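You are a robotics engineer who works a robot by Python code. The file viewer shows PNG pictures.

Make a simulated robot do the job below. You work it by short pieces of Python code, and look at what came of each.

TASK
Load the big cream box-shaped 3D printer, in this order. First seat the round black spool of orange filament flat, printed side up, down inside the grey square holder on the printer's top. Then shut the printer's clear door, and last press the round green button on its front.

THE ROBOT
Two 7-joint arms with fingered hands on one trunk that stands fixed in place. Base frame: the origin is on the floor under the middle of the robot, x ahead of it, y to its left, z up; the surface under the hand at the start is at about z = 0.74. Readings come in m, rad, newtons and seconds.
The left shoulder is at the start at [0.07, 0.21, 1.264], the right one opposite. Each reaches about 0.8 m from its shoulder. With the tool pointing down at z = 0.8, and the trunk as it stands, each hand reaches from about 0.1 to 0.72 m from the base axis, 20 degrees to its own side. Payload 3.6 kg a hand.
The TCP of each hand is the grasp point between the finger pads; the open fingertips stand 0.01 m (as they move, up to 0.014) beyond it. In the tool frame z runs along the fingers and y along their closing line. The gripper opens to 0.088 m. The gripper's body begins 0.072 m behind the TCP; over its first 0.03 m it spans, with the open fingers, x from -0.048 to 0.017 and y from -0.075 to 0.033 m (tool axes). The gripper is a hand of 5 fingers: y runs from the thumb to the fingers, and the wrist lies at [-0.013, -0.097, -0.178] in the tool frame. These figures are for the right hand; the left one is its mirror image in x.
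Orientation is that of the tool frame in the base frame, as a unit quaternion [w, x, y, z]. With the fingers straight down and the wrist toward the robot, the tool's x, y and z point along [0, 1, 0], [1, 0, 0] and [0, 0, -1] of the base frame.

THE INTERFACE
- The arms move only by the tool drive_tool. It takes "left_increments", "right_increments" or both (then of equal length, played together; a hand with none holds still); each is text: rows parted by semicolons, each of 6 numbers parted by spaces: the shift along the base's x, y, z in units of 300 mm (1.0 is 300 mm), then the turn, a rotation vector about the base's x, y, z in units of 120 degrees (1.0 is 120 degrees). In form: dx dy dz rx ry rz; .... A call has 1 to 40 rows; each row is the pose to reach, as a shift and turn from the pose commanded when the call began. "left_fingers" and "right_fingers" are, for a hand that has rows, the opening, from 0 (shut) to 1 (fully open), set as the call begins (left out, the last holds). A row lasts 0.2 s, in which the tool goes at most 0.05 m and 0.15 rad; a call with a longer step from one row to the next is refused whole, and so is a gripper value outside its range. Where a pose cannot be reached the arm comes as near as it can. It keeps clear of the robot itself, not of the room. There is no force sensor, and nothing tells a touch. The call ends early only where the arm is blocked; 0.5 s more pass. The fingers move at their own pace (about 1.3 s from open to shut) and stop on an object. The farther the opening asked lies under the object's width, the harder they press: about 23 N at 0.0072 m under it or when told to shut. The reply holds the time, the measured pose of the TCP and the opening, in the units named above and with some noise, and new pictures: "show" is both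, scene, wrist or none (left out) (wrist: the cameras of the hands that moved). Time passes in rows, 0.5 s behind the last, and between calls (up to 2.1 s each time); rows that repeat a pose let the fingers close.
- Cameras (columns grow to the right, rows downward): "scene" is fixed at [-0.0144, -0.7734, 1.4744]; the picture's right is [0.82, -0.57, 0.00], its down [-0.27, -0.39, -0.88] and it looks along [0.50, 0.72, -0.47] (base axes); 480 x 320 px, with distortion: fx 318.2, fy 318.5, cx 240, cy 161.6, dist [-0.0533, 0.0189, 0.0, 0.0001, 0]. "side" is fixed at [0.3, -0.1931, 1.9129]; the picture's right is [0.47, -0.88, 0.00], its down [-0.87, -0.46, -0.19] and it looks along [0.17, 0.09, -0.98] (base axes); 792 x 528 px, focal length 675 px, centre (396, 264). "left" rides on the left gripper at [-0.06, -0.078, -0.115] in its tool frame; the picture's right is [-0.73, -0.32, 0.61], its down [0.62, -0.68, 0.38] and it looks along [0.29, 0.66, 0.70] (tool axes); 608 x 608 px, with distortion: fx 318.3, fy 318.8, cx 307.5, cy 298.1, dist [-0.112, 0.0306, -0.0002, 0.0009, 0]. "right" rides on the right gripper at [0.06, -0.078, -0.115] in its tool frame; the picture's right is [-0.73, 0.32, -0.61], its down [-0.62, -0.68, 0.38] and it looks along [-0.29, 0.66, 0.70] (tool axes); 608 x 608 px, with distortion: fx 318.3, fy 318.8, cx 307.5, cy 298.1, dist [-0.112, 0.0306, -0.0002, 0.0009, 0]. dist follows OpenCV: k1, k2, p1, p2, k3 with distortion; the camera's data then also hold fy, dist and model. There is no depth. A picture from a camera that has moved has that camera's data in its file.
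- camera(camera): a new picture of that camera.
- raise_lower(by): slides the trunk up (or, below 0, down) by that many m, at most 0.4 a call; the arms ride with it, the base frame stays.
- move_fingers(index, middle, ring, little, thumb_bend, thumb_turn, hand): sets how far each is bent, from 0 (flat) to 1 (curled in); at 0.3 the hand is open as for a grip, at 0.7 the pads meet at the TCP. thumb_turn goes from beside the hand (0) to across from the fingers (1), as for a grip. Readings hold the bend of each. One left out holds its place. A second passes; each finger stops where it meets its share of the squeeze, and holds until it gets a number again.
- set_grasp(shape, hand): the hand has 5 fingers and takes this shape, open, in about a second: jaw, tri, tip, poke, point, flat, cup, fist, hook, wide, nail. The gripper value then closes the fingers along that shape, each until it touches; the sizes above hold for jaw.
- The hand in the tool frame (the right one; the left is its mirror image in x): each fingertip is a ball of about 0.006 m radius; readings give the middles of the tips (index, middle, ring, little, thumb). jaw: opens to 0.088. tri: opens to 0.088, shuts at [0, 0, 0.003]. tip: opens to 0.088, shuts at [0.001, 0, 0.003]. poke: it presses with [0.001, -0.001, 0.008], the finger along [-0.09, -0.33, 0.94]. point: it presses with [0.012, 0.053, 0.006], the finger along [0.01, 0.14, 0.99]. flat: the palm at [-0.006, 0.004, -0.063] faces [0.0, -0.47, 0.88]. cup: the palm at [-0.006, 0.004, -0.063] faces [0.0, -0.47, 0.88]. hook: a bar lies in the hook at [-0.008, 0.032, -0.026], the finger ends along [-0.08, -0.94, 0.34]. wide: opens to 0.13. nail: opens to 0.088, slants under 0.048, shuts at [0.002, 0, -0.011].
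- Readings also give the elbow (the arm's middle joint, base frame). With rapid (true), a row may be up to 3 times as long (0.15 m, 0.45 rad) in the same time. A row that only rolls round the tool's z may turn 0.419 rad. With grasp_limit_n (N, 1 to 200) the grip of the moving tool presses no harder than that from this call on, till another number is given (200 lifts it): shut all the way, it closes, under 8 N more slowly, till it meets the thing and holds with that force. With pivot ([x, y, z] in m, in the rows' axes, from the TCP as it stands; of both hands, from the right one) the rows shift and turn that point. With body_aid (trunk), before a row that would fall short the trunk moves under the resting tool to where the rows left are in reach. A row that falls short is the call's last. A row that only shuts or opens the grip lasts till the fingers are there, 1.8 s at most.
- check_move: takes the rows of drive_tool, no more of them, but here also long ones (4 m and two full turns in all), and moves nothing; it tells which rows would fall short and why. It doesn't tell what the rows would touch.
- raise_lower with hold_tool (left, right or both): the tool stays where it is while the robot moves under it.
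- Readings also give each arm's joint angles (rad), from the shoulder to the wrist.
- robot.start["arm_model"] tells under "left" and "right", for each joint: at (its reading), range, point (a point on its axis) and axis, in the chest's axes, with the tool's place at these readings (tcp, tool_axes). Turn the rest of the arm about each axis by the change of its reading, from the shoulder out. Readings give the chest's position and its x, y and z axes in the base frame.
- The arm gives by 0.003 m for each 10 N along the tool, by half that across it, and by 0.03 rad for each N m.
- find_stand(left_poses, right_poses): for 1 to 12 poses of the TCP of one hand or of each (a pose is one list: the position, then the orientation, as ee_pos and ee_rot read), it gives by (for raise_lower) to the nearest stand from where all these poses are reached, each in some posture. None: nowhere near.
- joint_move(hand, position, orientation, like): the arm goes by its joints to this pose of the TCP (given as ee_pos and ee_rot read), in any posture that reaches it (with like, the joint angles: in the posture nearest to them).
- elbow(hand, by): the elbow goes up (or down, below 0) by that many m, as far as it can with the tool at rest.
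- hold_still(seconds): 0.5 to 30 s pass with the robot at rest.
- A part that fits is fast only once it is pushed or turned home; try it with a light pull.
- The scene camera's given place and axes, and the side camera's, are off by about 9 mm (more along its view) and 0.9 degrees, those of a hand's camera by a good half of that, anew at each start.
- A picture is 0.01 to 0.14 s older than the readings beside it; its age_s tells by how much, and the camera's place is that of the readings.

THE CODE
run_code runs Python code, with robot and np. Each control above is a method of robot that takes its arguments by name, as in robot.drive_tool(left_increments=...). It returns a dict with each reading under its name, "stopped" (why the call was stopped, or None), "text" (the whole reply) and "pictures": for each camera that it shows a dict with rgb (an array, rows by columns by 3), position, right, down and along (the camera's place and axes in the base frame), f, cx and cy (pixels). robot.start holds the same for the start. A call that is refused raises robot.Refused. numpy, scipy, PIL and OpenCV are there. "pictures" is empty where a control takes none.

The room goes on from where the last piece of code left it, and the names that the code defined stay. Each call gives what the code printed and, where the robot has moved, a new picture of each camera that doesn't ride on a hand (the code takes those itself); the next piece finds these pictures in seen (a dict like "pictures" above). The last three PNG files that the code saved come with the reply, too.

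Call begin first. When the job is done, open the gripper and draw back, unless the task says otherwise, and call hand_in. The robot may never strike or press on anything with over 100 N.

Request:
begin()

```text
The code runs in /workdir/runs/start0.
t: 0.0
left_ee_pos: [0.4872, 0.003, 1.3239]
left_ee_rot: [0.0, 0.707, 0.707, 0.0]
left_grip_width: 0.0877
left_shape: jaw
left_bend: [0.3, 0.3, 0.3, 0.3, 0.3, 0.97]
left_fingertips: [[-0.0053, 0.0493, 0.0017], [0.0093, 0.0502, 0.0025], [0.0235, 0.0495, -0.0003], [0.0367, 0.0479, -0.0162], [0.0005, -0.0497, 0.0003]]
left_joint angles: [2.375, 0.349, -1.77, 1.686, 1.703, -1.41, 1.312]
left_elbow: [0.284, 0.287, 1.4764]
right_ee_pos: [0.3566, -0.3134, 1.3427]
right_ee_rot: [0.001, 0.708, 0.706, 0.002]
right_grip_width: 0.0876
right_shape: jaw
right_bend: [0.3, 0.3, 0.3, 0.3, 0.3, 0.97]
right_fingertips: [[0.0046, 0.0486, 0.0025], [-0.0091, 0.0498, 0.0029], [-0.0224, 0.0493, -0.0003], [-0.0363, 0.0479, -0.016], [-0.0003, -0.05, 0.0006]]
right_joint angles: [0.457, 2.105, 0.243, 2.14, -1.108, 1.314, -2.513]
right_elbow: [0.0241, -0.4702, 1.4234]
trunk travel left (down, up): [-0.8, 0.14]
chest position: [0.0031, -0.0017, 1.2643]
chest axes: [[1.0, -0.0002, -0.0018], [0.0002, 1.0, 0.0011], [0.0018, -0.0011, 1.0]]
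at 0 s; pictures: scene, side
```

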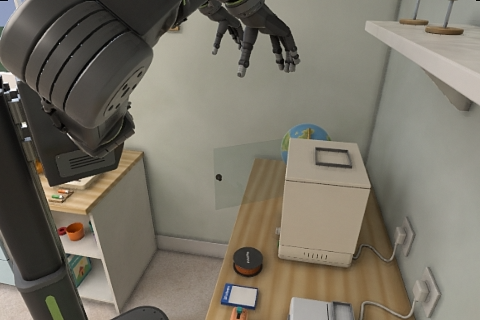

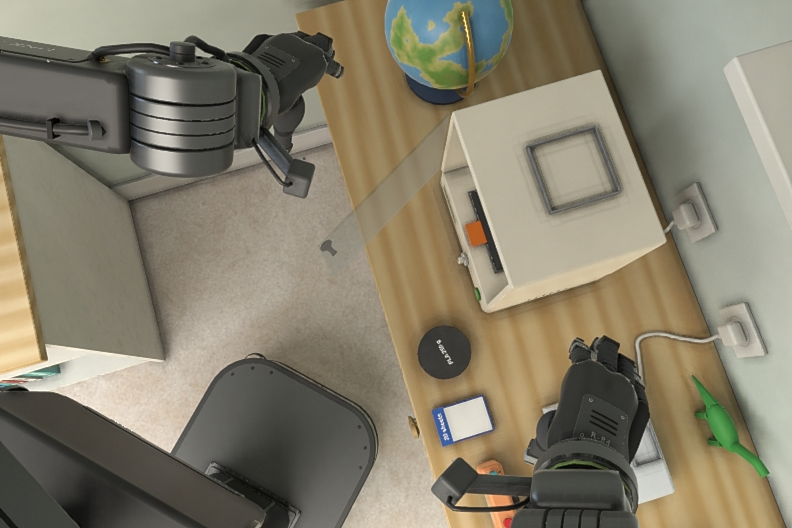

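```python
import numpy as np, cv2
from PIL import Image
print(robot.start.keys())
for k,v in robot.start['pictures'].items():
    print(k,{a:(b if a!='rgb' else b.shape) for a,b in v.items()})
print(robot.start['arm_model'])
def save(p,name,box=None,s=1):
    im=Image.fromarray(p['rgb'] if isinstance(p,dict) else p)
    if box: im=im.crop(box)
    if s!=1: im=im.resize((int(im.width*s),int(im.height*s)),Image.LANCZOS)
    im.save(name)
P=robot.start['pictures']
save(P['side'],'a.png',(300,40,700,460),2.5)
rl=robot.camera(camera='left'); rr=robot.camera(camera='right')
print(rl.keys())
L=rl['pictures']['left'];R=rr['pictures']['right']
print({a:(b if a!='rgb' else b.shape) for a,b in L.items()})
print({a:(b if a!='rgb' else b.shape) for a,b in R.items()})
save(L,'b.png',s=1.5);save(R,'c.png',s=1.5)
```

```text
dict_keys(['stopped', 'text', 't', 'left_ee_pos', 'left_ee_rot', 'left_grip_width', 'left_shape', 'left_bend', 'left_fingertips', 'left_joint angles', 'left_elbow', 'right_ee_pos', 'right_ee_rot', 'right_grip_width', 'right_shape', 'right_bend', 'right_fingertips', 'right_joint angles', 'right_elbow', 'trunk travel left (down, up)', 'chest position', 'chest axes', 'pictures', 'arm_model'])
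scene {'position': array([-0.0144, -0.7734,  1.4744]), 'right': array([ 0.8205, -0.5716,  0.    ]), 'down': array([-0.2683, -0.3852, -0.883 ]), 'along': array([ 0.5047,  0.7245, -0.4694]), 'f': 318.2, 'cx': 240.0, 'cy': 161.6, 'fy': 318.5, 'dist': array([-0.0533,  0.0189,  0.    ,  0.0001,  0.    ]), 'model': 'radial', 'age_s': 0.086, 'rgb': (320, 480, 3)}
right {'position': array([ 0.2787, -0.2532,  1.4579]), 'right': array([ 0.3224, -0.7273,  0.6059]), 'down': array([-0.6815, -0.6225, -0.3847]), 'along': array([ 0.6569, -0.289 , -0.6964]), 'f': 318.3, 'cx': 307.5, 'cy': 298.1, 'fy': 318.8, 'dist': array([-0.112 ,  0.0306, -0.0002,  0.0009,  0.    ]), 'model': 'radial', 'age_s': 0.036, 'rgb': (608, 608, 3)}
left {'position': array([ 0.4091, -0.0571,  1.4378]), 'right': array([-0.3225, -0.7267, -0.6066]), 'down': array([-0.6829,  0.6223, -0.3825]), 'along': array([ 0.6555,  0.2909, -0.697 ]), 'f': 318.3, 'cx': 307.5, 'cy': 298.1, 'fy': 318.8, 'dist': array([-0.112 ,  0.0306, -0.0002,  0.0009,  0.    ]), 'model': 'radial', 'age_s': 0.034, 'rgb': (608, 608, 3)}
side {'position': array([ 0.3   , -0.1931,  1.9129]), 'right': array([ 0.4659, -0.8848,  0.    ]), 'down': array([-0.8682, -0.4572, -0.1929]), 'along': array([ 0.1707,  0.0899, -0.9812]), 'f': 675.4, 'cx': 396.0, 'cy': 264.0, 'age_s': 0.096, 'rgb': (528, 792, 3)}
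{'left': {'at': [2.37487, 0.34959, -1.77064, 1.68546, 1.70327, -1.41092, 1.31319], 'range': [[-1.15192, 2.96706], [-0.40143, 2.56563], [-2.56563, 2.56563], [0.03491, 2.51327], [-2.86234, 2.86234], [-1.41372, 1.41372], [-3.00197, 3.00197]], 'point': [[0.0677, 0.1438, 0.0001], [0.0677, 0.2117, 0.0], [0.1276, 0.2433, 0.0624], [0.2782, 0.2902, 0.2109], [0.3261, 0.2082, 0.2335], [0.3853, 0.0193, 0.2389], [0.4185, 0.0192, 0.1951]], 'axis': [[0.0, -1.0, 0.0011], [-0.7215, 0.0008, 0.6924], [-0.6505, -0.3433, -0.6775], [0.6601, 0.1856, -0.7279], [-0.2987, 0.9539, -0.0276], [-0.7704, -0.2582, -0.583], [-0.6036, 0.001, 0.7973]], 'slides': [False, False, False, False, False, False, False], 'tcp': [0.4826, 0.0064, 0.0614], 'tool_axes': [[-0.0023, 1.0, -0.0029], [1.0, 0.0023, 0.0023], [0.0023, -0.0029, -1.0]]}, 'right': {'at': [0.45763, 2.10522, 0.24312, 2.1403, -1.10916, 1.31511, -2.5138], 'range': [[-1.15192, 2.96706], [-0.40143, 2.56563], [-2.56563, 2.56563], [0.03491, 2.51327], [-2.86234, 2.86234], [-1.41372, 1.41372], [-3.00197, 3.00197]], 'point': [[0.0677, -0.141, 0.0004], [0.0677, -0.2089, 0.0005], [0.0469, -0.288, 0.0426], [0.0211, -0.4691, 0.1588], [0.1002, -0.4354, 0.205], [0.254, -0.323, 0.2589], [0.2873, -0.3231, 0.2151]], 'axis': [[0.0, -1.0, 0.0011], [-0.8963, -0.0005, -0.4435], [-0.2259, -0.86, 0.4575], [-0.5862, 0.4951, 0.6413], [0.7771, 0.5676, 0.272], [-0.4664, 0.8095, -0.3567], [0.6055, -0.0018, -0.7959]], 'slides': [False, False, False, False, False, False, False], 'tcp': [0.3518, -0.3107, 0.0815], 'tool_axes': [[0.0013, 1.0, -0.0013], [1.0, -0.0013, 0.0046], [0.0046, -0.0013, -1.0]]}}
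dict_keys(['stopped', 'text', 'taken', 'pictures'])
{'position': array([ 0.4091, -0.0571,  1.4378]), 'right': array([-0.3225, -0.7267, -0.6066]), 'down': array([-0.6829,  0.6223, -0.3825]), 'along': array([ 0.6555,  0.2909, -0.697 ]), 'f': 318.3, 'cx': 307.5, 'cy': 298.1, 'fy': 318.8, 'dist': array([-0.112 ,  0.0306, -0.0002,  0.0009,  0.    ]), 'model': 'radial', 'age_s': 0.034, 'rgb': (608, 608, 3)}
{'position': array([ 0.2787, -0.2532,  1.4579]), 'right': array([ 0.3224, -0.7273,  0.6059]), 'down': array([-0.6815, -0.6225, -0.3847]), 'along': array([ 0.6569, -0.289 , -0.6964]), 'f': 318.3, 'cx': 307.5, 'cy': 298.1, 'fy': 318.8, 'dist': array([-0.112 ,  0.0306, -0.0002,  0.0009,  0.    ]), 'model': 'radial', 'age_s': 0.036, 'rgb': (608, 608, 3)}
at 0 s; pictures: a.png, b.png, c.png
```

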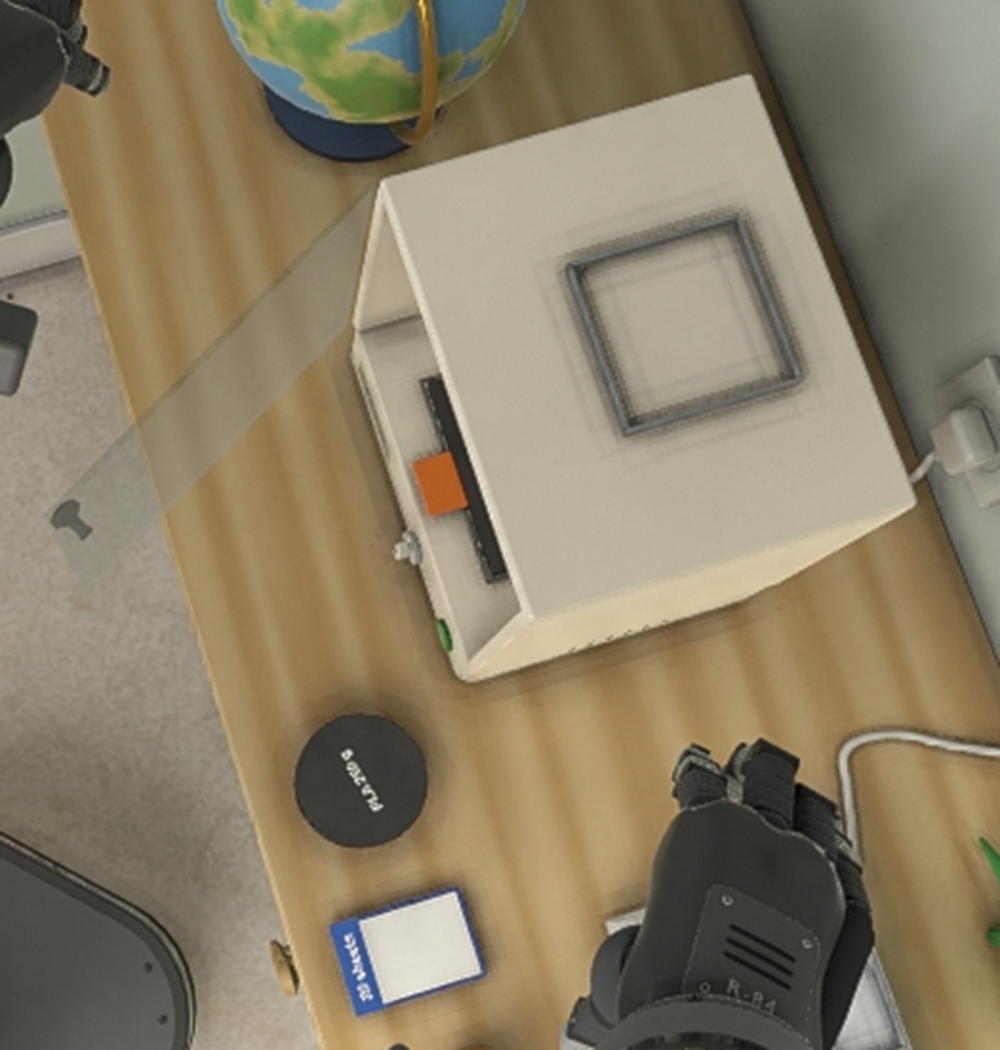

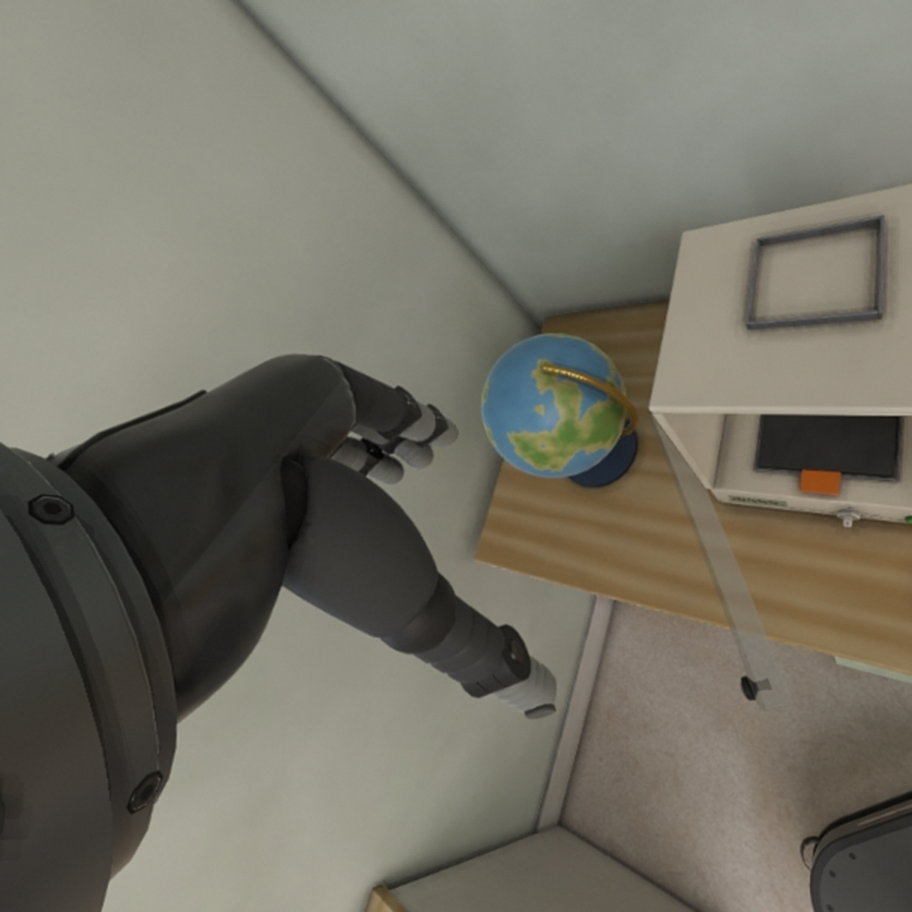

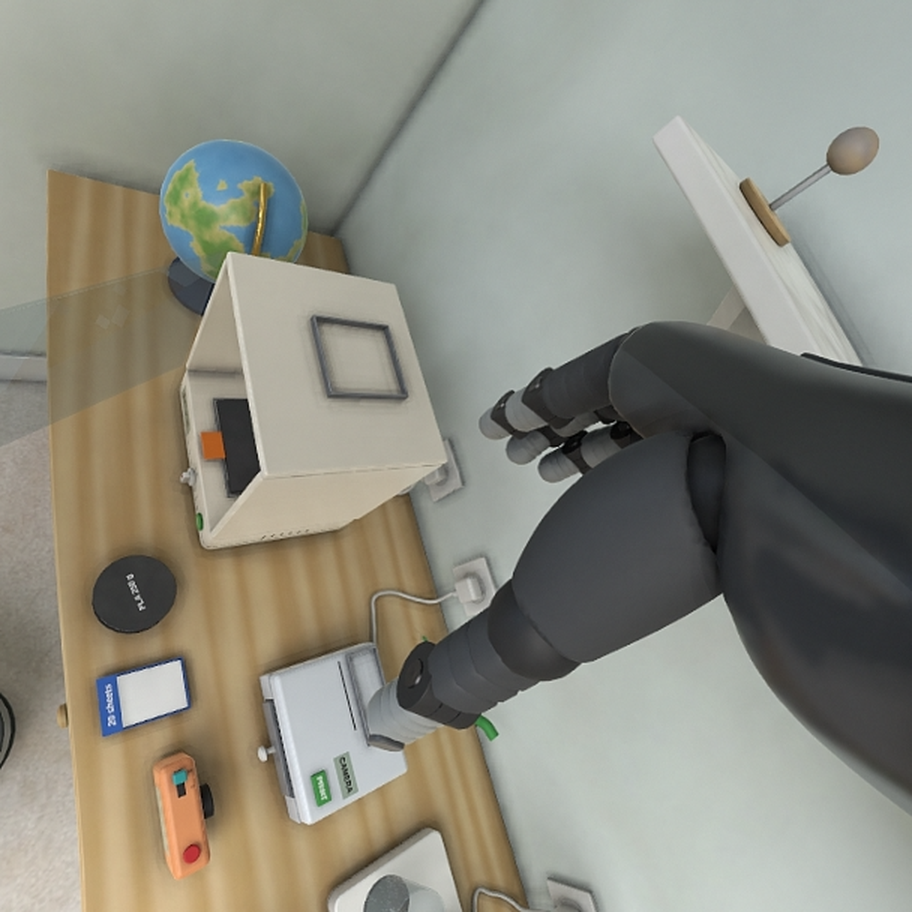

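```python
from scipy.spatial.transform import Rotation as Rot
def KD(p):
    K=np.array([[p['f'],0,p['cx']],[0,p.get('fy',p['f']),p['cy']],[0,0,1.]])
    return K,np.array(p.get('dist',np.zeros(5)),float)
def ray(p,uv):
    K,D=KD(p)
    n=cv2.undistortPointsIter(np.array([[uv]],float),K,D,None,None,(3,100,1e-9))[0,0]
    d=p['right']*n[0]+p['down']*n[1]+p['along']
    return np.array(p['position']),d/np.linalg.norm(d)
def proj(p,X):
    K,D=KD(p);X=np.atleast_2d(X)-p['position']
    c=np.stack([X@p['right'],X@p['down'],X@p['along']],1)
    return cv2.projectPoints(c,np.zeros(3),np.zeros(3),K,D)[0][:,0]
def onz(p,uv,z):
    o,d=ray(p,uv);return o+d*(z-o[2])/d[2]
def tri(*obs):
    A=np.zeros((3,3));b=np.zeros(3);rs=[]
    for p,uv in obs:
        o,d=ray(p,uv);M=np.eye(3)-np.outer(d,d);A+=M;b+=M@o;rs.append((o,M))
    X=np.linalg.solve(A,b)
    return X,np.array([np.linalg.norm(M@(X-o)) for o,M in rs])
np.set_printoptions(precision=4,suppress=True,linewidth=150)
S=P['side'];C=P['scene'];L0=L;R0=R
s=lambda x,y:(S,(300+x/2.5,40+y/2.5))
l=lambda x,y:(L0,(x/1.5,y/1.5))
r=lambda x,y:(R0,(x/1.5,y/1.5))
c=lambda x,y:(C,(x,y))
pts={
'top FL':[s(383,180),l(650,408),r(229,253),c(289,139)],
'top BL':[s(750,74),l(683,232),r(394,283),c(357,143)],
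'top BR':[s(915,503),r(446,461),c(370,186)],
'top FR':[s(530,617),r(263,475),c(285,179)],
'hold FL':[s(567,265),l(746,326),r(312,316),c(315,147)],
'hold BL':[s(741,213),l(755,238),r(388,325),c(348,149)],
'hold BR':[s(804,380),l(885,216),r(408,398),c(352,167)],
'hold FR':[s(626,435),l(884,318),r(327,396),c(316,164)],
'spool':[s(361,780),r(134,594),c(248,258)],
'green':[s(443,635),r(199,521)],
'dial':[s(400,550),l(847,522),r(184,478)],
'knob':[s(65,514),l(748,688),c(218,177)],
'bot FR':[s(467,682),r(206,548),c(278,258)],
}
for k,v in pts.items(): print(k,*tri(*v))
save(C,'a.png',(190,110,430,320),4)
save(R0,'b.png',(30,150,330,450),3.3)
save(L0,'c.png',(400,120,608,490),3)
```

```text
top FL [ 0.6661 -0.0818  1.0465] [0.0084 0.0054 0.0039 0.0037]
top BL [ 0.8176 -0.2328  1.0472] [0.0069 0.0098 0.0013 0.0053]
top BR [ 0.6373 -0.4123  1.0485] [0.0049 0.0045 0.0025]
top FR [ 0.4881 -0.26    1.0449] [0.0064 0.0059 0.0023]
hold FL [ 0.6661 -0.191   1.057 ] [0.007  0.0085 0.0044 0.0061]
hold BL [ 0.7355 -0.2603  1.0584] [0.0072 0.0093 0.0035 0.0061]
hold BR [ 0.6681 -0.3304  1.0521] [0.0072 0.0085 0.0038 0.0044]
hold FR [ 0.5979 -0.2594  1.0508] [0.0071 0.0086 0.0039 0.0056]
spool [ 0.3918 -0.231   0.7977] [0.009  0.0096 0.0011]
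green [ 0.5307 -0.2368  0.6952] [0.0017 0.0017]
dial [ 0.5556 -0.1826  0.7412] [0.0072 0.0048 0.0028]
knob [0.442  0.0032 0.94  ] [0.0046 0.0019 0.0028]
bot FR [ 0.4864 -0.2635  0.771 ] [0.0092 0.0062 0.0051]
at 0 s; pictures: a.png, b.png, c.png
```

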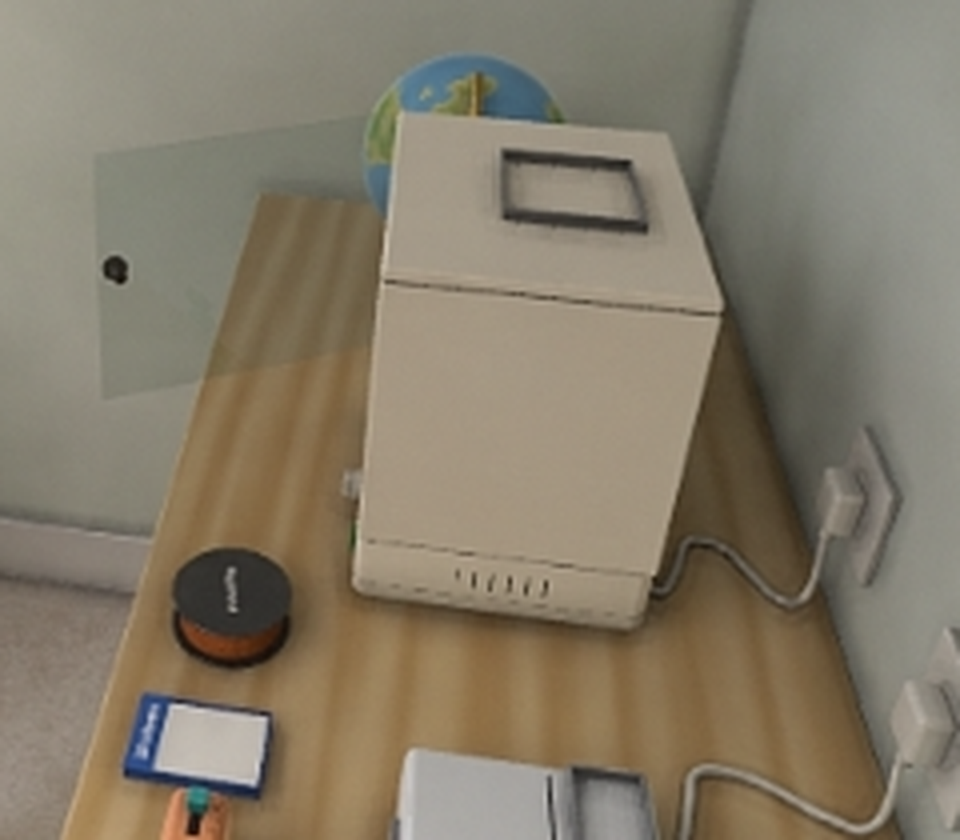

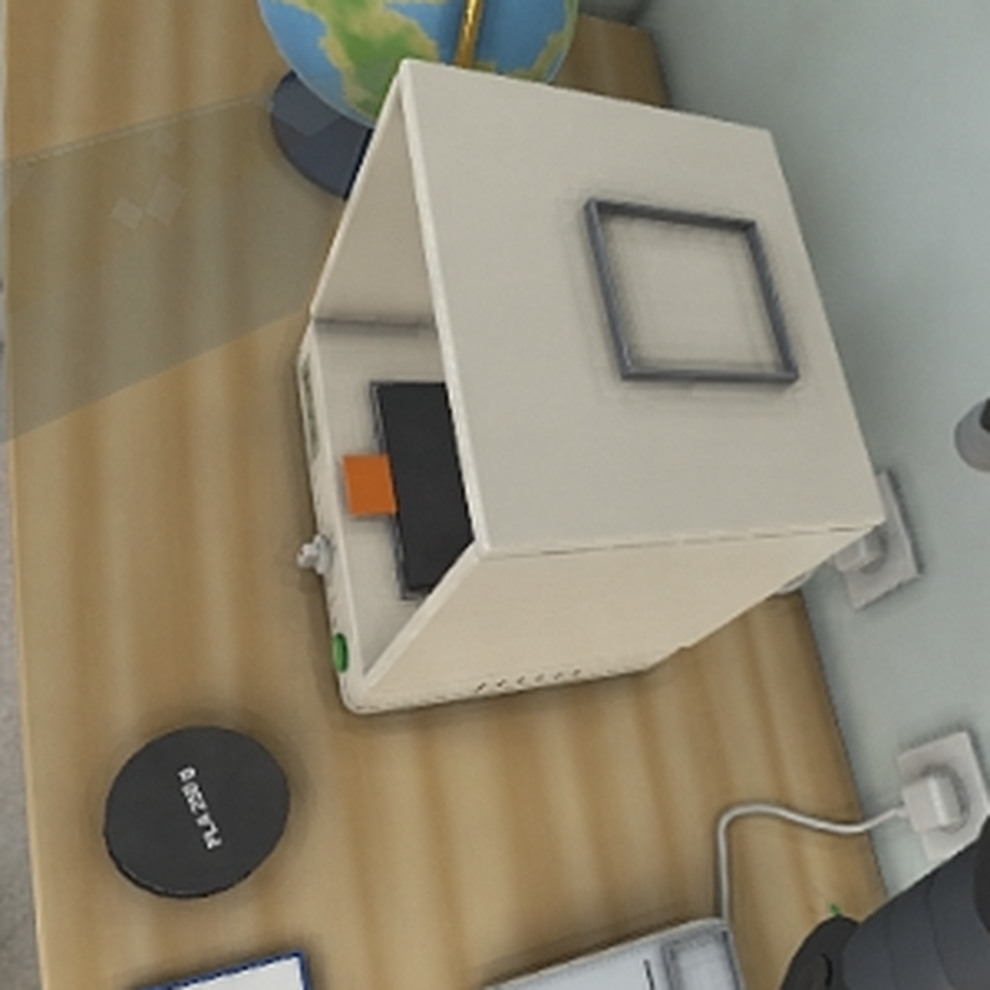

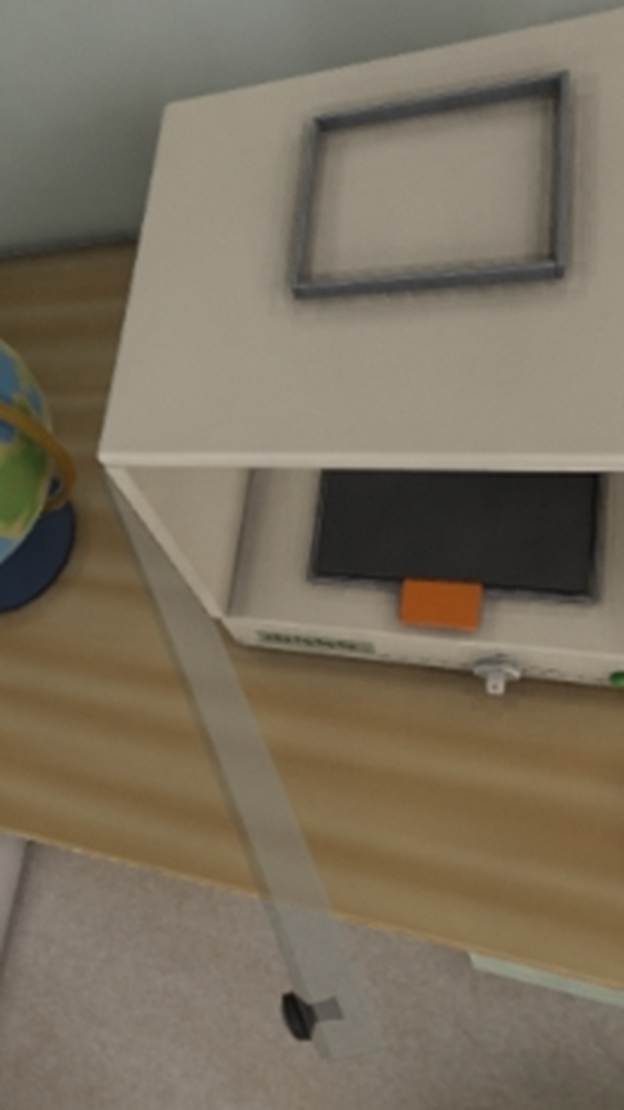

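```python
print('shelf',tri(s(0,0)[:1]+((725,65),),r(655,137),c(365,30)))
print('shelf top',tri((S,(735,57)),r(680,117),c(367,22)))
def q2R(q): return Rot.from_quat([q[1],q[2],q[3],q[0]])
def R2q(R): x,y,z,w=R.as_quat(); return [w,x,y,z]
Rdown=Rot.from_matrix(np.array([[0,1,0],[1,0,0],[0,0,-1.]]).T)
def Rz(d): return Rot.from_euler('z',d,degrees=True)
state=dict(robot.start)
cmd={h:(np.array(state[h+'_ee_pos']),q2R(state[h+'_ee_rot'])) for h in('left','right')}
def meas(h): return np.array(state[h+'_ee_pos']),q2R(state[h+'_ee_rot'])
def upd(r):
    for k,v in r.items():
        if k!='pictures': state[k]=v
    return r
def rows_for(h,wps,step=0.03,astep=0.1,hold=0):
    p0,R0_=cmd[h];pp,Rp=p0,R0_;rows=[]
    for p,Rr in wps:
        p=pp if p is None else np.array(p,float); Rr=Rp if Rr is None else Rr
        rv=(Rr*Rp.inv()).as_rotvec()
        n=max(1,int(np.ceil(max(np.linalg.norm(p-pp)/step,np.linalg.norm(rv)/astep))))
        for i in range(1,n+1):
            pi=pp+(p-pp)*i/n;Ri=Rot.from_rotvec(rv*i/n)*Rp
            rows.append(np.r_[(pi-p0)/0.3,(Ri*R0_.inv()).as_rotvec()/np.radians(120)])
        pp,Rp=p,Rr
    rows+= [rows[-1]]*hold
    return rows,(pp,Rp)
def txt(rows): return '; '.join(' '.join('%.5f'%v for v in r) for r in rows)
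def check(h,wps,step=0.05,astep=0.15):
    rows,_=rows_for(h,wps,step,astep)
    return robot.check_move(**{h+'_increments':txt(rows)})['text']
def rep(h):
    p,Rr=meas(h);pc,Rc=cmd[h]
    print(h,'pos',p,'err',p-pc,'roterr',np.degrees((Rr*Rc.inv()).as_rotvec()).round(2),'w',state[h+'_grip_width'],'elbow',state[h+'_elbow'],'chest z',state['chest position'][2],'q',state[h+'_joint angles'])
def go(h,wps,step=0.03,astep=0.1,hold=1,fingers=None,**kw):
    rows,end=rows_for(h,wps,step,astep,hold)
    assert len(rows)<=40,len(rows)
    a={h+'_increments':txt(rows)}
    if fingers is not None: a[h+'_fingers']=fingers
    r=upd(robot.drive_tool(**a,**kw))
    cmd[h]=end
    if r['stopped']:
        print('STOPPED',r['stopped']);print(r['text'][:600]);cmd[h]=meas(h)
    rep(h);return r
views={}
def snap(h,name=None):
    p=robot.camera(camera=h)['pictures'][h]
    if h in('left','right'): p['tcp']=meas(h)
    if name: views[name]=p
    return p
print(check('right',[((0.39,-0.23,1.15),Rz(45)*Rdown),((0.39,-0.23,0.78),None)]))
print(check('right',[((0.667,-0.26,1.2),Rz(45)*Rdown),((0.667,-0.26,1.085),None)]))
print(check('right',[((0.667,-0.26,1.2),Rdown),((0.667,-0.26,1.085),None)]))
```

```text
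shelf (array([ 0.6582, -0.3055,  1.4057]), array([0.0008, 0.0013, 0.0016]))
shelf top (array([ 0.657 , -0.3068,  1.423 ]), array([0.0006, 0.0023, 0.0019]))
right hand would fall short: row 6, 12, 13, 14 (row 6: joint 7 at its end (1 is at the shoulder); short by 0.007 m and 0.035 rad; another posture of the arm reaches the last pose; with body_aid the robot looks for a place from which the rows are in reach)
right fingertips at the last pose, as now bent (base frame): [[0.42, -0.191, 0.779], [0.43, -0.2, 0.778], [0.44, -0.21, 0.781], [0.448, -0.22, 0.798], [0.353, -0.264, 0.781]]
right hand would fall short: row 5, 6, 7, 8, 9, 10 (row 5: joint 1, 7 at its end (1 is at the shoulder); short by 0.034 m and 0.087 rad; another posture of the arm reaches the last pose; with body_aid the robot looks for a place from which the rows are in reach)
right fingertips at the last pose, as now bent (base frame): [[0.697, -0.221, 1.084], [0.707, -0.23, 1.083], [0.717, -0.24, 1.086], [0.725, -0.25, 1.103], [0.63, -0.294, 1.086]]
every row is in reach
right fingertips at the last pose, as now bent (base frame): [[0.715, -0.254, 1.084], [0.716, -0.268, 1.083], [0.716, -0.282, 1.086], [0.714, -0.295, 1.103], [0.616, -0.259, 1.086]]
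at 0 s; pictures: scene, side
```

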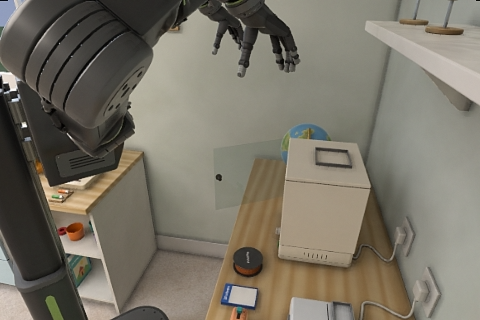

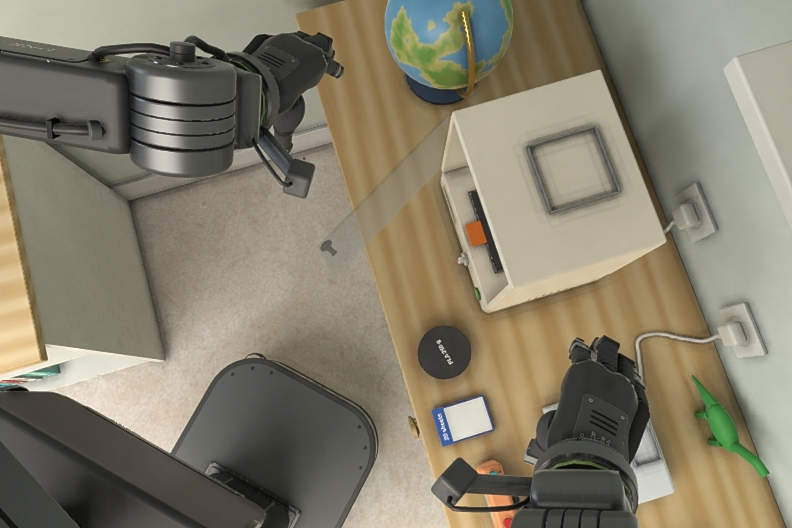

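```python
from scipy.optimize import least_squares
AM=robot.start['arm_model']
def fk(h,q,cz=None):
    m=AM[h];Rr=Rot.identity();t=np.zeros(3);pts=[]
    for i in range(7):
        p=np.array(m['point'][i]);a=np.array(m['axis'][i]);a/=np.linalg.norm(a)
        pts.append(Rr.apply(p)+t)
        Ri=Rot.from_rotvec(a*(q[i]-m['at'][i]))
        t=t+Rr.apply(p-Ri.apply(p));Rr=Rr*Ri
    tcp=Rr.apply(m['tcp'])+t;RT=Rr*Rot.from_matrix(np.array(m['tool_axes']).T)
    cp=np.array(state['chest position'],float);CA=Rot.from_matrix(np.array(state['chest axes']).T)
    if cz is not None: cp[2]=cz
    return CA.apply(tcp)+cp,CA*RT,CA.apply(np.array(pts))+cp
print(fk('right',state['right_joint angles']))
def iks(h,p,Rr,cz=None,n=25,seed=0):
    rg=np.array(AM[h]['range']);rng=np.random.default_rng(seed);out=[]
    mid=rg.mean(1);half=(rg[:,1]-rg[:,0])/2
    for k in range(n):
        def f(q):
            a,b,_=fk(h,q,cz);return np.r_[(a-p)*10,(b*Rr.inv()).as_rotvec(),0.01*((q-mid)/half)**3]
        so=least_squares(f,rng.uniform(rg[:,0],rg[:,1]),bounds=(rg[:,0],rg[:,1]),max_nfev=60)
        if np.linalg.norm(so.fun[:6])<0.005 and not any(np.linalg.norm(so.x-o)<0.4 for o in out): out.append(so.x)
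    for q in out: print('  ',q.round(2),'elbow',fk(h,q,cz)[2][3].round(2),'margin',np.min(np.minimum(q-rg[:,0],rg[:,1]-q)).round(2))
    return out
import time
t0=time.time()
for nm,p,y,cz in [('grasp45',(0.39,-0.23,0.78),45,1.264),('grasp45 low',(0.39,-0.23,0.78),45,1.15),('place0',(0.667,-0.26,1.085),0,1.264),('place45',(0.667,-0.26,1.085),45,1.264)]:
    print(nm);iks('right',np.array(p),Rz(y)*Rdown,cz,n=10)
print(time.time()-t0)
for y in (20,30):
    print(y,check('right',[((0.39,-0.23,1.15),Rz(y)*Rdown),((0.39,-0.23,0.78),None)]))
```

```text
(array([ 0.3551, -0.3123,  1.3447]), Rotation.from_matrix(array([[ 0.0016,  1.    ,  0.0025],
                            [ 1.    , -0.0016,  0.0021],
                            [ 0.0021,  0.0025, -1.    ]])), array([[ 0.0708, -0.1427,  1.2644],
       [ 0.0708, -0.2106,  1.2644],
       [ 0.0501, -0.2898,  1.3065],
       [ 0.0245, -0.471 ,  1.4225],
       [ 0.1037, -0.4374,  1.4686],
       [ 0.2577, -0.3251,  1.5223],
       [ 0.2909, -0.3251,  1.4784]]))
grasp45
   [ 1.39  0.93 -2.49  1.82  2.62  0.28 -1.26] elbow [ 0.26 -0.45  1.21] margin 0.07
   [ 1.43 -0.27  2.57  1.82 -0.71 -1.27 -2.87] elbow [ 0.36 -0.14  1.2 ] margin 0.0
   [-0.19  0.59 -0.19  1.82 -2.25  0.94  2.51] elbow [ 0.05 -0.38  1.01] margin 0.47
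   [ 0.8   1.11 -1.69  1.82 -2.56  0.29 -2.67] elbow [ 0.18 -0.47  1.15] margin 0.3
   [-0.2   0.57 -0.16  1.82  0.88 -0.96 -0.64] elbow [ 0.05 -0.37  1.  ] margin 0.45
grasp45 low
   [ 1.02  1.32 -1.67  2.14  0.89 -0.5   0.3 ] elbow [ 0.16 -0.5   1.09] margin 0.37
   [ 1.78 -0.31  2.57  2.14 -0.89 -1.3  -2.86] elbow [ 0.37 -0.13  1.19] margin 0.0
   [-1.15  2.22  0.24  2.14 -0.31 -0.28  1.85] elbow [ 0.26 -0.45  1.2 ] margin 0.0
   [ 1.78 -0.31  2.57  2.14  2.25  1.3   0.29] elbow [ 0.37 -0.13  1.19] margin 0.0
   [ 1.11  1.32 -1.77  2.14 -2.27  0.48 -2.81] elbow [ 0.16 -0.5   1.1 ] margin 0.19
   [-0.02  1.08 -0.42  2.14  0.99 -0.86 -0.12] elbow [ 0.09 -0.48  0.99] margin 0.37
place0
   [ 2.02 -0.36  2.36  1.35 -1.54 -0.7  -1.08] elbow [ 0.34 -0.12  1.37] margin 0.04
   [ 1.4   0.76 -1.3   1.35 -2.08  1.15 -2.53] elbow [ 0.31 -0.4   1.23] margin 0.26
   [ 1.73  0.76 -1.83  1.35 -1.84  0.93 -2.42] elbow [ 0.31 -0.4   1.29] margin 0.49
   [ 1.45  0.77 -1.38  1.35  1.09 -1.12  0.64] elbow [ 0.31 -0.4   1.24] margin 0.29
place45
   [ 1.9  -0.13  2.31  1.01 -1.56 -1.2  -1.66] elbow [ 0.37 -0.19  1.35] margin 0.21
   [ 1.48  0.72 -1.39  1.01 -1.36  1.08  2.56] elbow [ 0.32 -0.39  1.25] margin 0.33
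   [ 1.36  0.69 -1.13  1.01  1.6  -1.18 -0.56] elbow [ 0.32 -0.39  1.22] margin 0.24
15.999534606933594
20 right hand would fall short: row 10, 11, 12, 13 (row 10: joint 1, 5 at its end (1 is at the shoulder); short by 0.013 m and 0.0 rad; another posture of the arm reaches the last pose; with body_aid the robot looks for a place from which the rows are in reach)
right fingertips at the last pose, as now bent (base frame): [[0.433, -0.207, 0.779], [0.439, -0.22, 0.778], [0.443, -0.233, 0.781], [0.446, -0.246, 0.798], [0.342, -0.246, 0.781]]
30 right hand would fall short: row 10, 11, 12, 13 (row 10: joint 1, 5 at its end (1 is at the shoulder); short by 0.004 m and 0.0 rad; another posture of the arm reaches the last pose; with body_aid the robot looks for a place from which the rows are in reach)
right fingertips at the last pose, as now bent (base frame): [[0.428, -0.2, 0.779], [0.436, -0.212, 0.778], [0.443, -0.224, 0.781], [0.448, -0.236, 0.798], [0.345, -0.254, 0.781]]
at 0 s; pictures: scene, side
```

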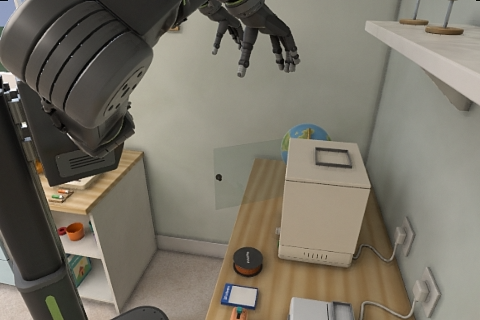

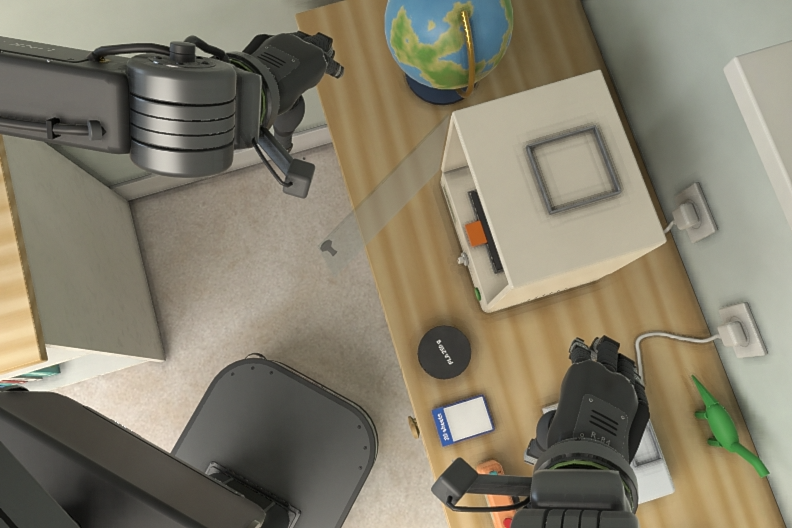

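```python
views['R0']=R0;R0['tcp']=meas('right');views['L0']=L0;L0['tcp']=meas('left')
r=go('right',[((0.37,-0.24,1.19),Rdown)],step=0.03)
p=snap('right','R1');save(p,'a.png',s=1.5)
q0=np.array(state['right_joint angles'])
sol=iks('right',np.array((0.37,-0.24,1.17)),Rz(20)*Rdown,n=14)
```

```text
right pos [ 0.3684 -0.2479  1.2084] err [-0.0016 -0.0079  0.0184] roterr [-0.08  0.24  0.  ] w 0.0879 elbow [0.063, -0.4572, 1.453] chest z 1.2655 q [0.188, 2.192, 0.18, 2.517, -1.494, 0.927, -2.021]
   [ 0.15  1.99  0.07  2.51 -1.57  0.84 -2.41] elbow [ 0.08 -0.49  1.4 ] margin 0.0
   [ 0.15  1.98  0.07  2.51  1.57 -0.85  0.73] elbow [ 0.08 -0.49  1.39] margin 0.0
at 2 s; pictures: scene, side, a.png
```

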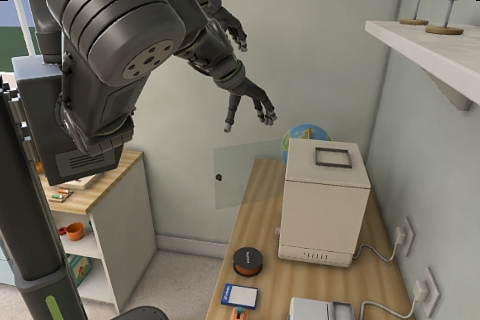

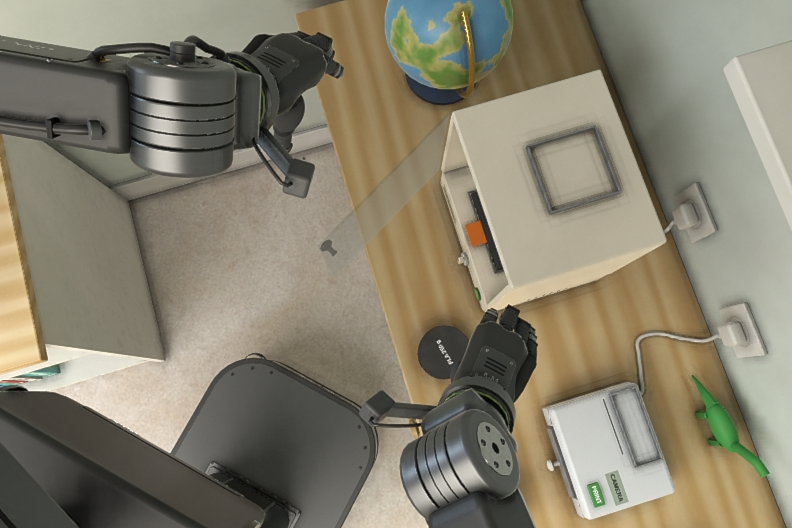

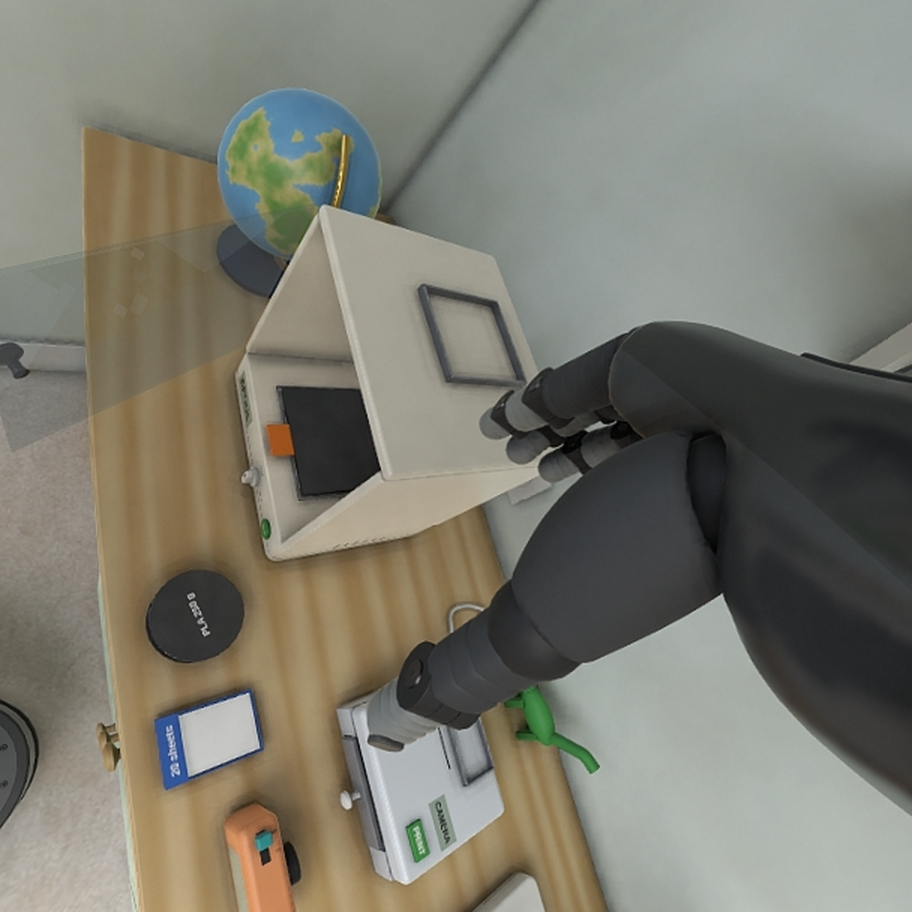

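```python
print(r['text'][:400])
cmd['right']=meas('right')
tp=np.array((0.40,-0.20,1.20));tR=Rz(35)*Rdown
sol=iks('right',tp,tR,n=10)
for q in sol:
    if q[5]<0 and q[4]>0:
        print(q)
        for a in np.linspace(0,1,9):
            t,Rr,pts=fk('right',q0+(q-q0)*a);print(t.round(3),Rr.as_matrix()[:,2].round(2),pts[5].round(2),pts[3].round(2))
```

```text
t: 2.5
left_ee_pos: [0.487, 0.0034, 1.3238]
left_ee_rot: [0.0, 0.707, 0.707, 0.0]
left_grip_width: 0.0877
left_shape: jaw
left_bend: [0.3, 0.3, 0.3, 0.3, 0.3, 0.97]
left_fingertips: [[-0.0053, 0.0493, 0.0017], [0.0093, 0.0502, 0.0025], [0.0235, 0.0495, -0.0003], [0.0367, 0.0479, -0.0162], [0.0005, -0.0497, 0.0003]]
left_joint angles: [2.374, 0.351, -1.772, 1.688, 1.702, -1.41, 1.316]
left_elbow: [
   [-0.    2.57  0.06  2.34 -0.56  0.33  2.92] elbow [ 0.1  -0.38  1.52] margin 0.0
   [-0.29  1.99  0.58  2.34 -1.35  0.87 -2.72] elbow [ 0.13 -0.48  1.39] margin 0.17
   [ 2.05  1.31 -1.65  2.34 -1.49  1.18 -2.67] elbow [ 0.16 -0.5   1.31] margin 0.17
   [ 2.05  1.32 -1.65  2.34  1.65 -1.18  0.48] elbow [ 0.16 -0.5   1.31] margin 0.17
[ 2.0541  1.3151 -1.6504  2.341   1.6485 -1.1784  0.4751]
[ 0.366 -0.246  1.211] [-0. -0. -1.] [ 0.27 -0.26  1.39] [ 0.06 -0.46  1.45]
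[ 0.358 -0.185  1.25 ] [ 0.    0.71 -0.7 ] [ 0.26 -0.3   1.39] [ 0.04 -0.48  1.41]
[ 0.374 -0.164  1.335] [ 0.17  0.99 -0.01] [ 0.26 -0.32  1.39] [ 0.02 -0.5   1.37]
[ 0.404 -0.198  1.41 ] [0.43 0.68 0.59] [ 0.26 -0.34  1.38] [ 0.03 -0.51  1.33]
[ 0.445 -0.254  1.429] [0.72 0.13 0.68] [ 0.27 -0.34  1.37] [ 0.05 -0.52  1.3 ]
[ 0.483 -0.283  1.388] [ 0.94 -0.23  0.26] [ 0.29 -0.34  1.36] [ 0.07 -0.52  1.28]
[ 0.496 -0.269  1.316] [ 0.9  -0.24 -0.35] [ 0.3  -0.32  1.36] [ 0.11 -0.52  1.28]
[ 0.468 -0.23   1.246] [ 0.55 -0.09 -0.83] [ 0.32 -0.29  1.37] [ 0.14 -0.51  1.29]
[ 0.4 -0.2  1.2] [-0.  0. -1.] [ 0.33 -0.27  1.38] [ 0.16 -0.5   1.31]
at 2 s; pictures: none, as the robot has not moved
```

```python
def jmove(h,p,Rr,like=None):
    kw={} if like is None else {'like':[float(x) for x in like]}
    r=upd(robot.joint_move(hand=h,position=[float(x) for x in p],orientation=[float(x) for x in R2q(Rr)],**kw))
    cmd[h]=(np.array(p,float),Rr);print(r['stopped'],r['text'][-300:]);rep(h);return r
_go=go
def go(h,wps,**kw):
    r=_go(h,wps,**kw)
    if np.linalg.norm(meas(h)[0]-cmd[h][0])>0.006:
        print('SHORT:',r['text'][-500:]);cmd[h]=meas(h)
    return r
print(r['text'][-500:])
r=jmove('right',tp,tR,[2.05,1.32,-1.65,2.34,1.65,-1.18,0.48])
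p=snap('right','R2');save(p,'a.png',s=1.5)
```

```text
.0003, -0.05, 0.0006]]
right_joint angles: [0.188, 2.192, 0.18, 2.517, -1.494, 0.927, -2.021]
right_elbow: [0.063, -0.4572, 1.453]
right hand out of reach, approached as far as the arm can: row 6 (row 6: joint 4 at its end (1 is at the shoulder); short by 0.019 m and 0.0 rad)
right joints allow a turn about the tool's z of: [0.0, -0.698]
trunk travel left (down, up): [-0.8, 0.14]
chest position: [0.0019, -0.0014, 1.2655]
chest axes: [[1.0, 0.0, -0.0018], [0.0, 1.0, 0.001], [0.0018, -0.001, 1.0]]
None ], [-0.0003, -0.05, 0.0006]]
right_joint angles: [1.984, 1.318, -1.552, 2.347, 1.651, -1.21, 0.483]
right_elbow: [0.1657, -0.4992, 1.3053]
trunk travel left (down, up): [-0.8, 0.14]
chest position: [0.0028, -0.0018, 1.261]
chest axes: [[1.0, 0.0, -0.0023], [0.0, 1.0, 0.0011], [0.0023, -0.0011, 1.0]]
right pos [ 0.3997 -0.2006  1.2007] err [-0.0003 -0.0006  0.0007] roterr [ 0.15 -0.21  0.08] w 0.088 elbow [0.1657, -0.4992, 1.3053] chest z 1.261 q [1.984, 1.318, -1.552, 2.347, 1.651, -1.21, 0.483]
at 6 s; pictures: scene, side, a.png
```

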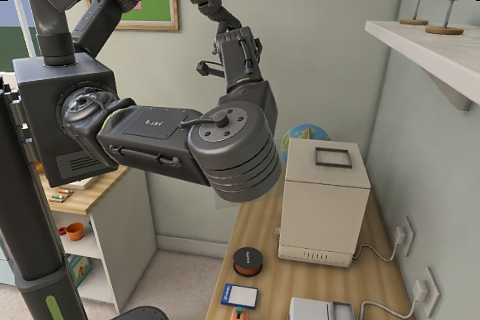

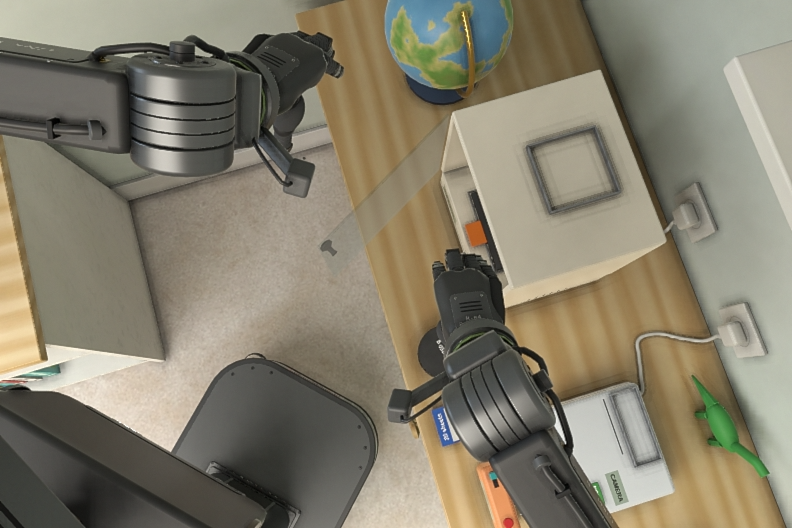

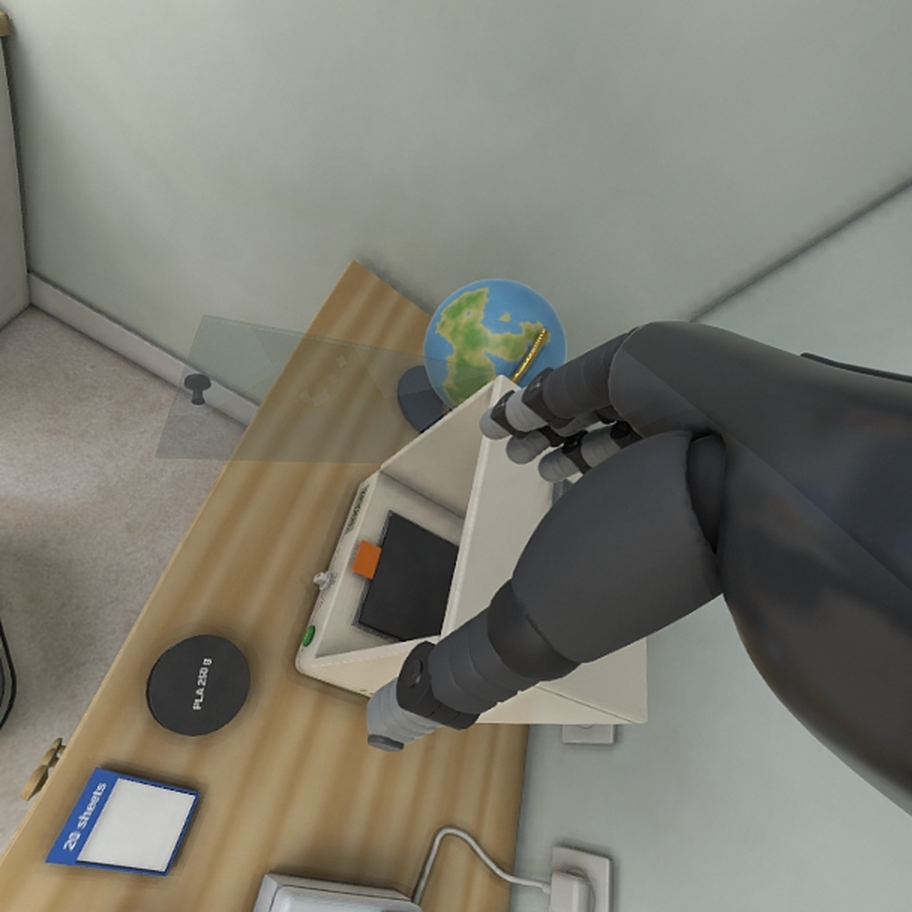

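```python
r=upd(robot.set_grasp(shape='wide',hand='right'));print(state['right_fingertips'],state['right_grip_width'])
w=[((0.56,-0.26,1.125),Rz(-15)*Rdown)]
print(check('right',w))
r=go('right',w,hold=2)
p=snap('right','R3');save(p,'a.png',s=1.5)
```

```text
[[0.0051, 0.0688, -0.0105], [-0.0088, 0.0688, -0.0087], [-0.0234, 0.0687, -0.0115], [-0.0381, 0.0646, -0.0297], [-0.0022, -0.0703, -0.0122]] 0.1275
every row is in reach
right fingertips at the last pose, as now bent (base frame): [[0.628, -0.273, 1.136], [0.624, -0.287, 1.134], [0.621, -0.3, 1.137], [0.612, -0.313, 1.155], [0.492, -0.244, 1.137]]
right pos [ 0.558  -0.2614  1.1246] err [-0.002  -0.0014 -0.0004] roterr [0.09 0.07 0.14] w 0.1294 elbow [0.2509, -0.4534, 1.3144] chest z 1.265 q [1.874, 0.998, -1.826, 1.909, 1.115, -1.279, 1.255]
at 9 s; pictures: scene, side, a.png
```

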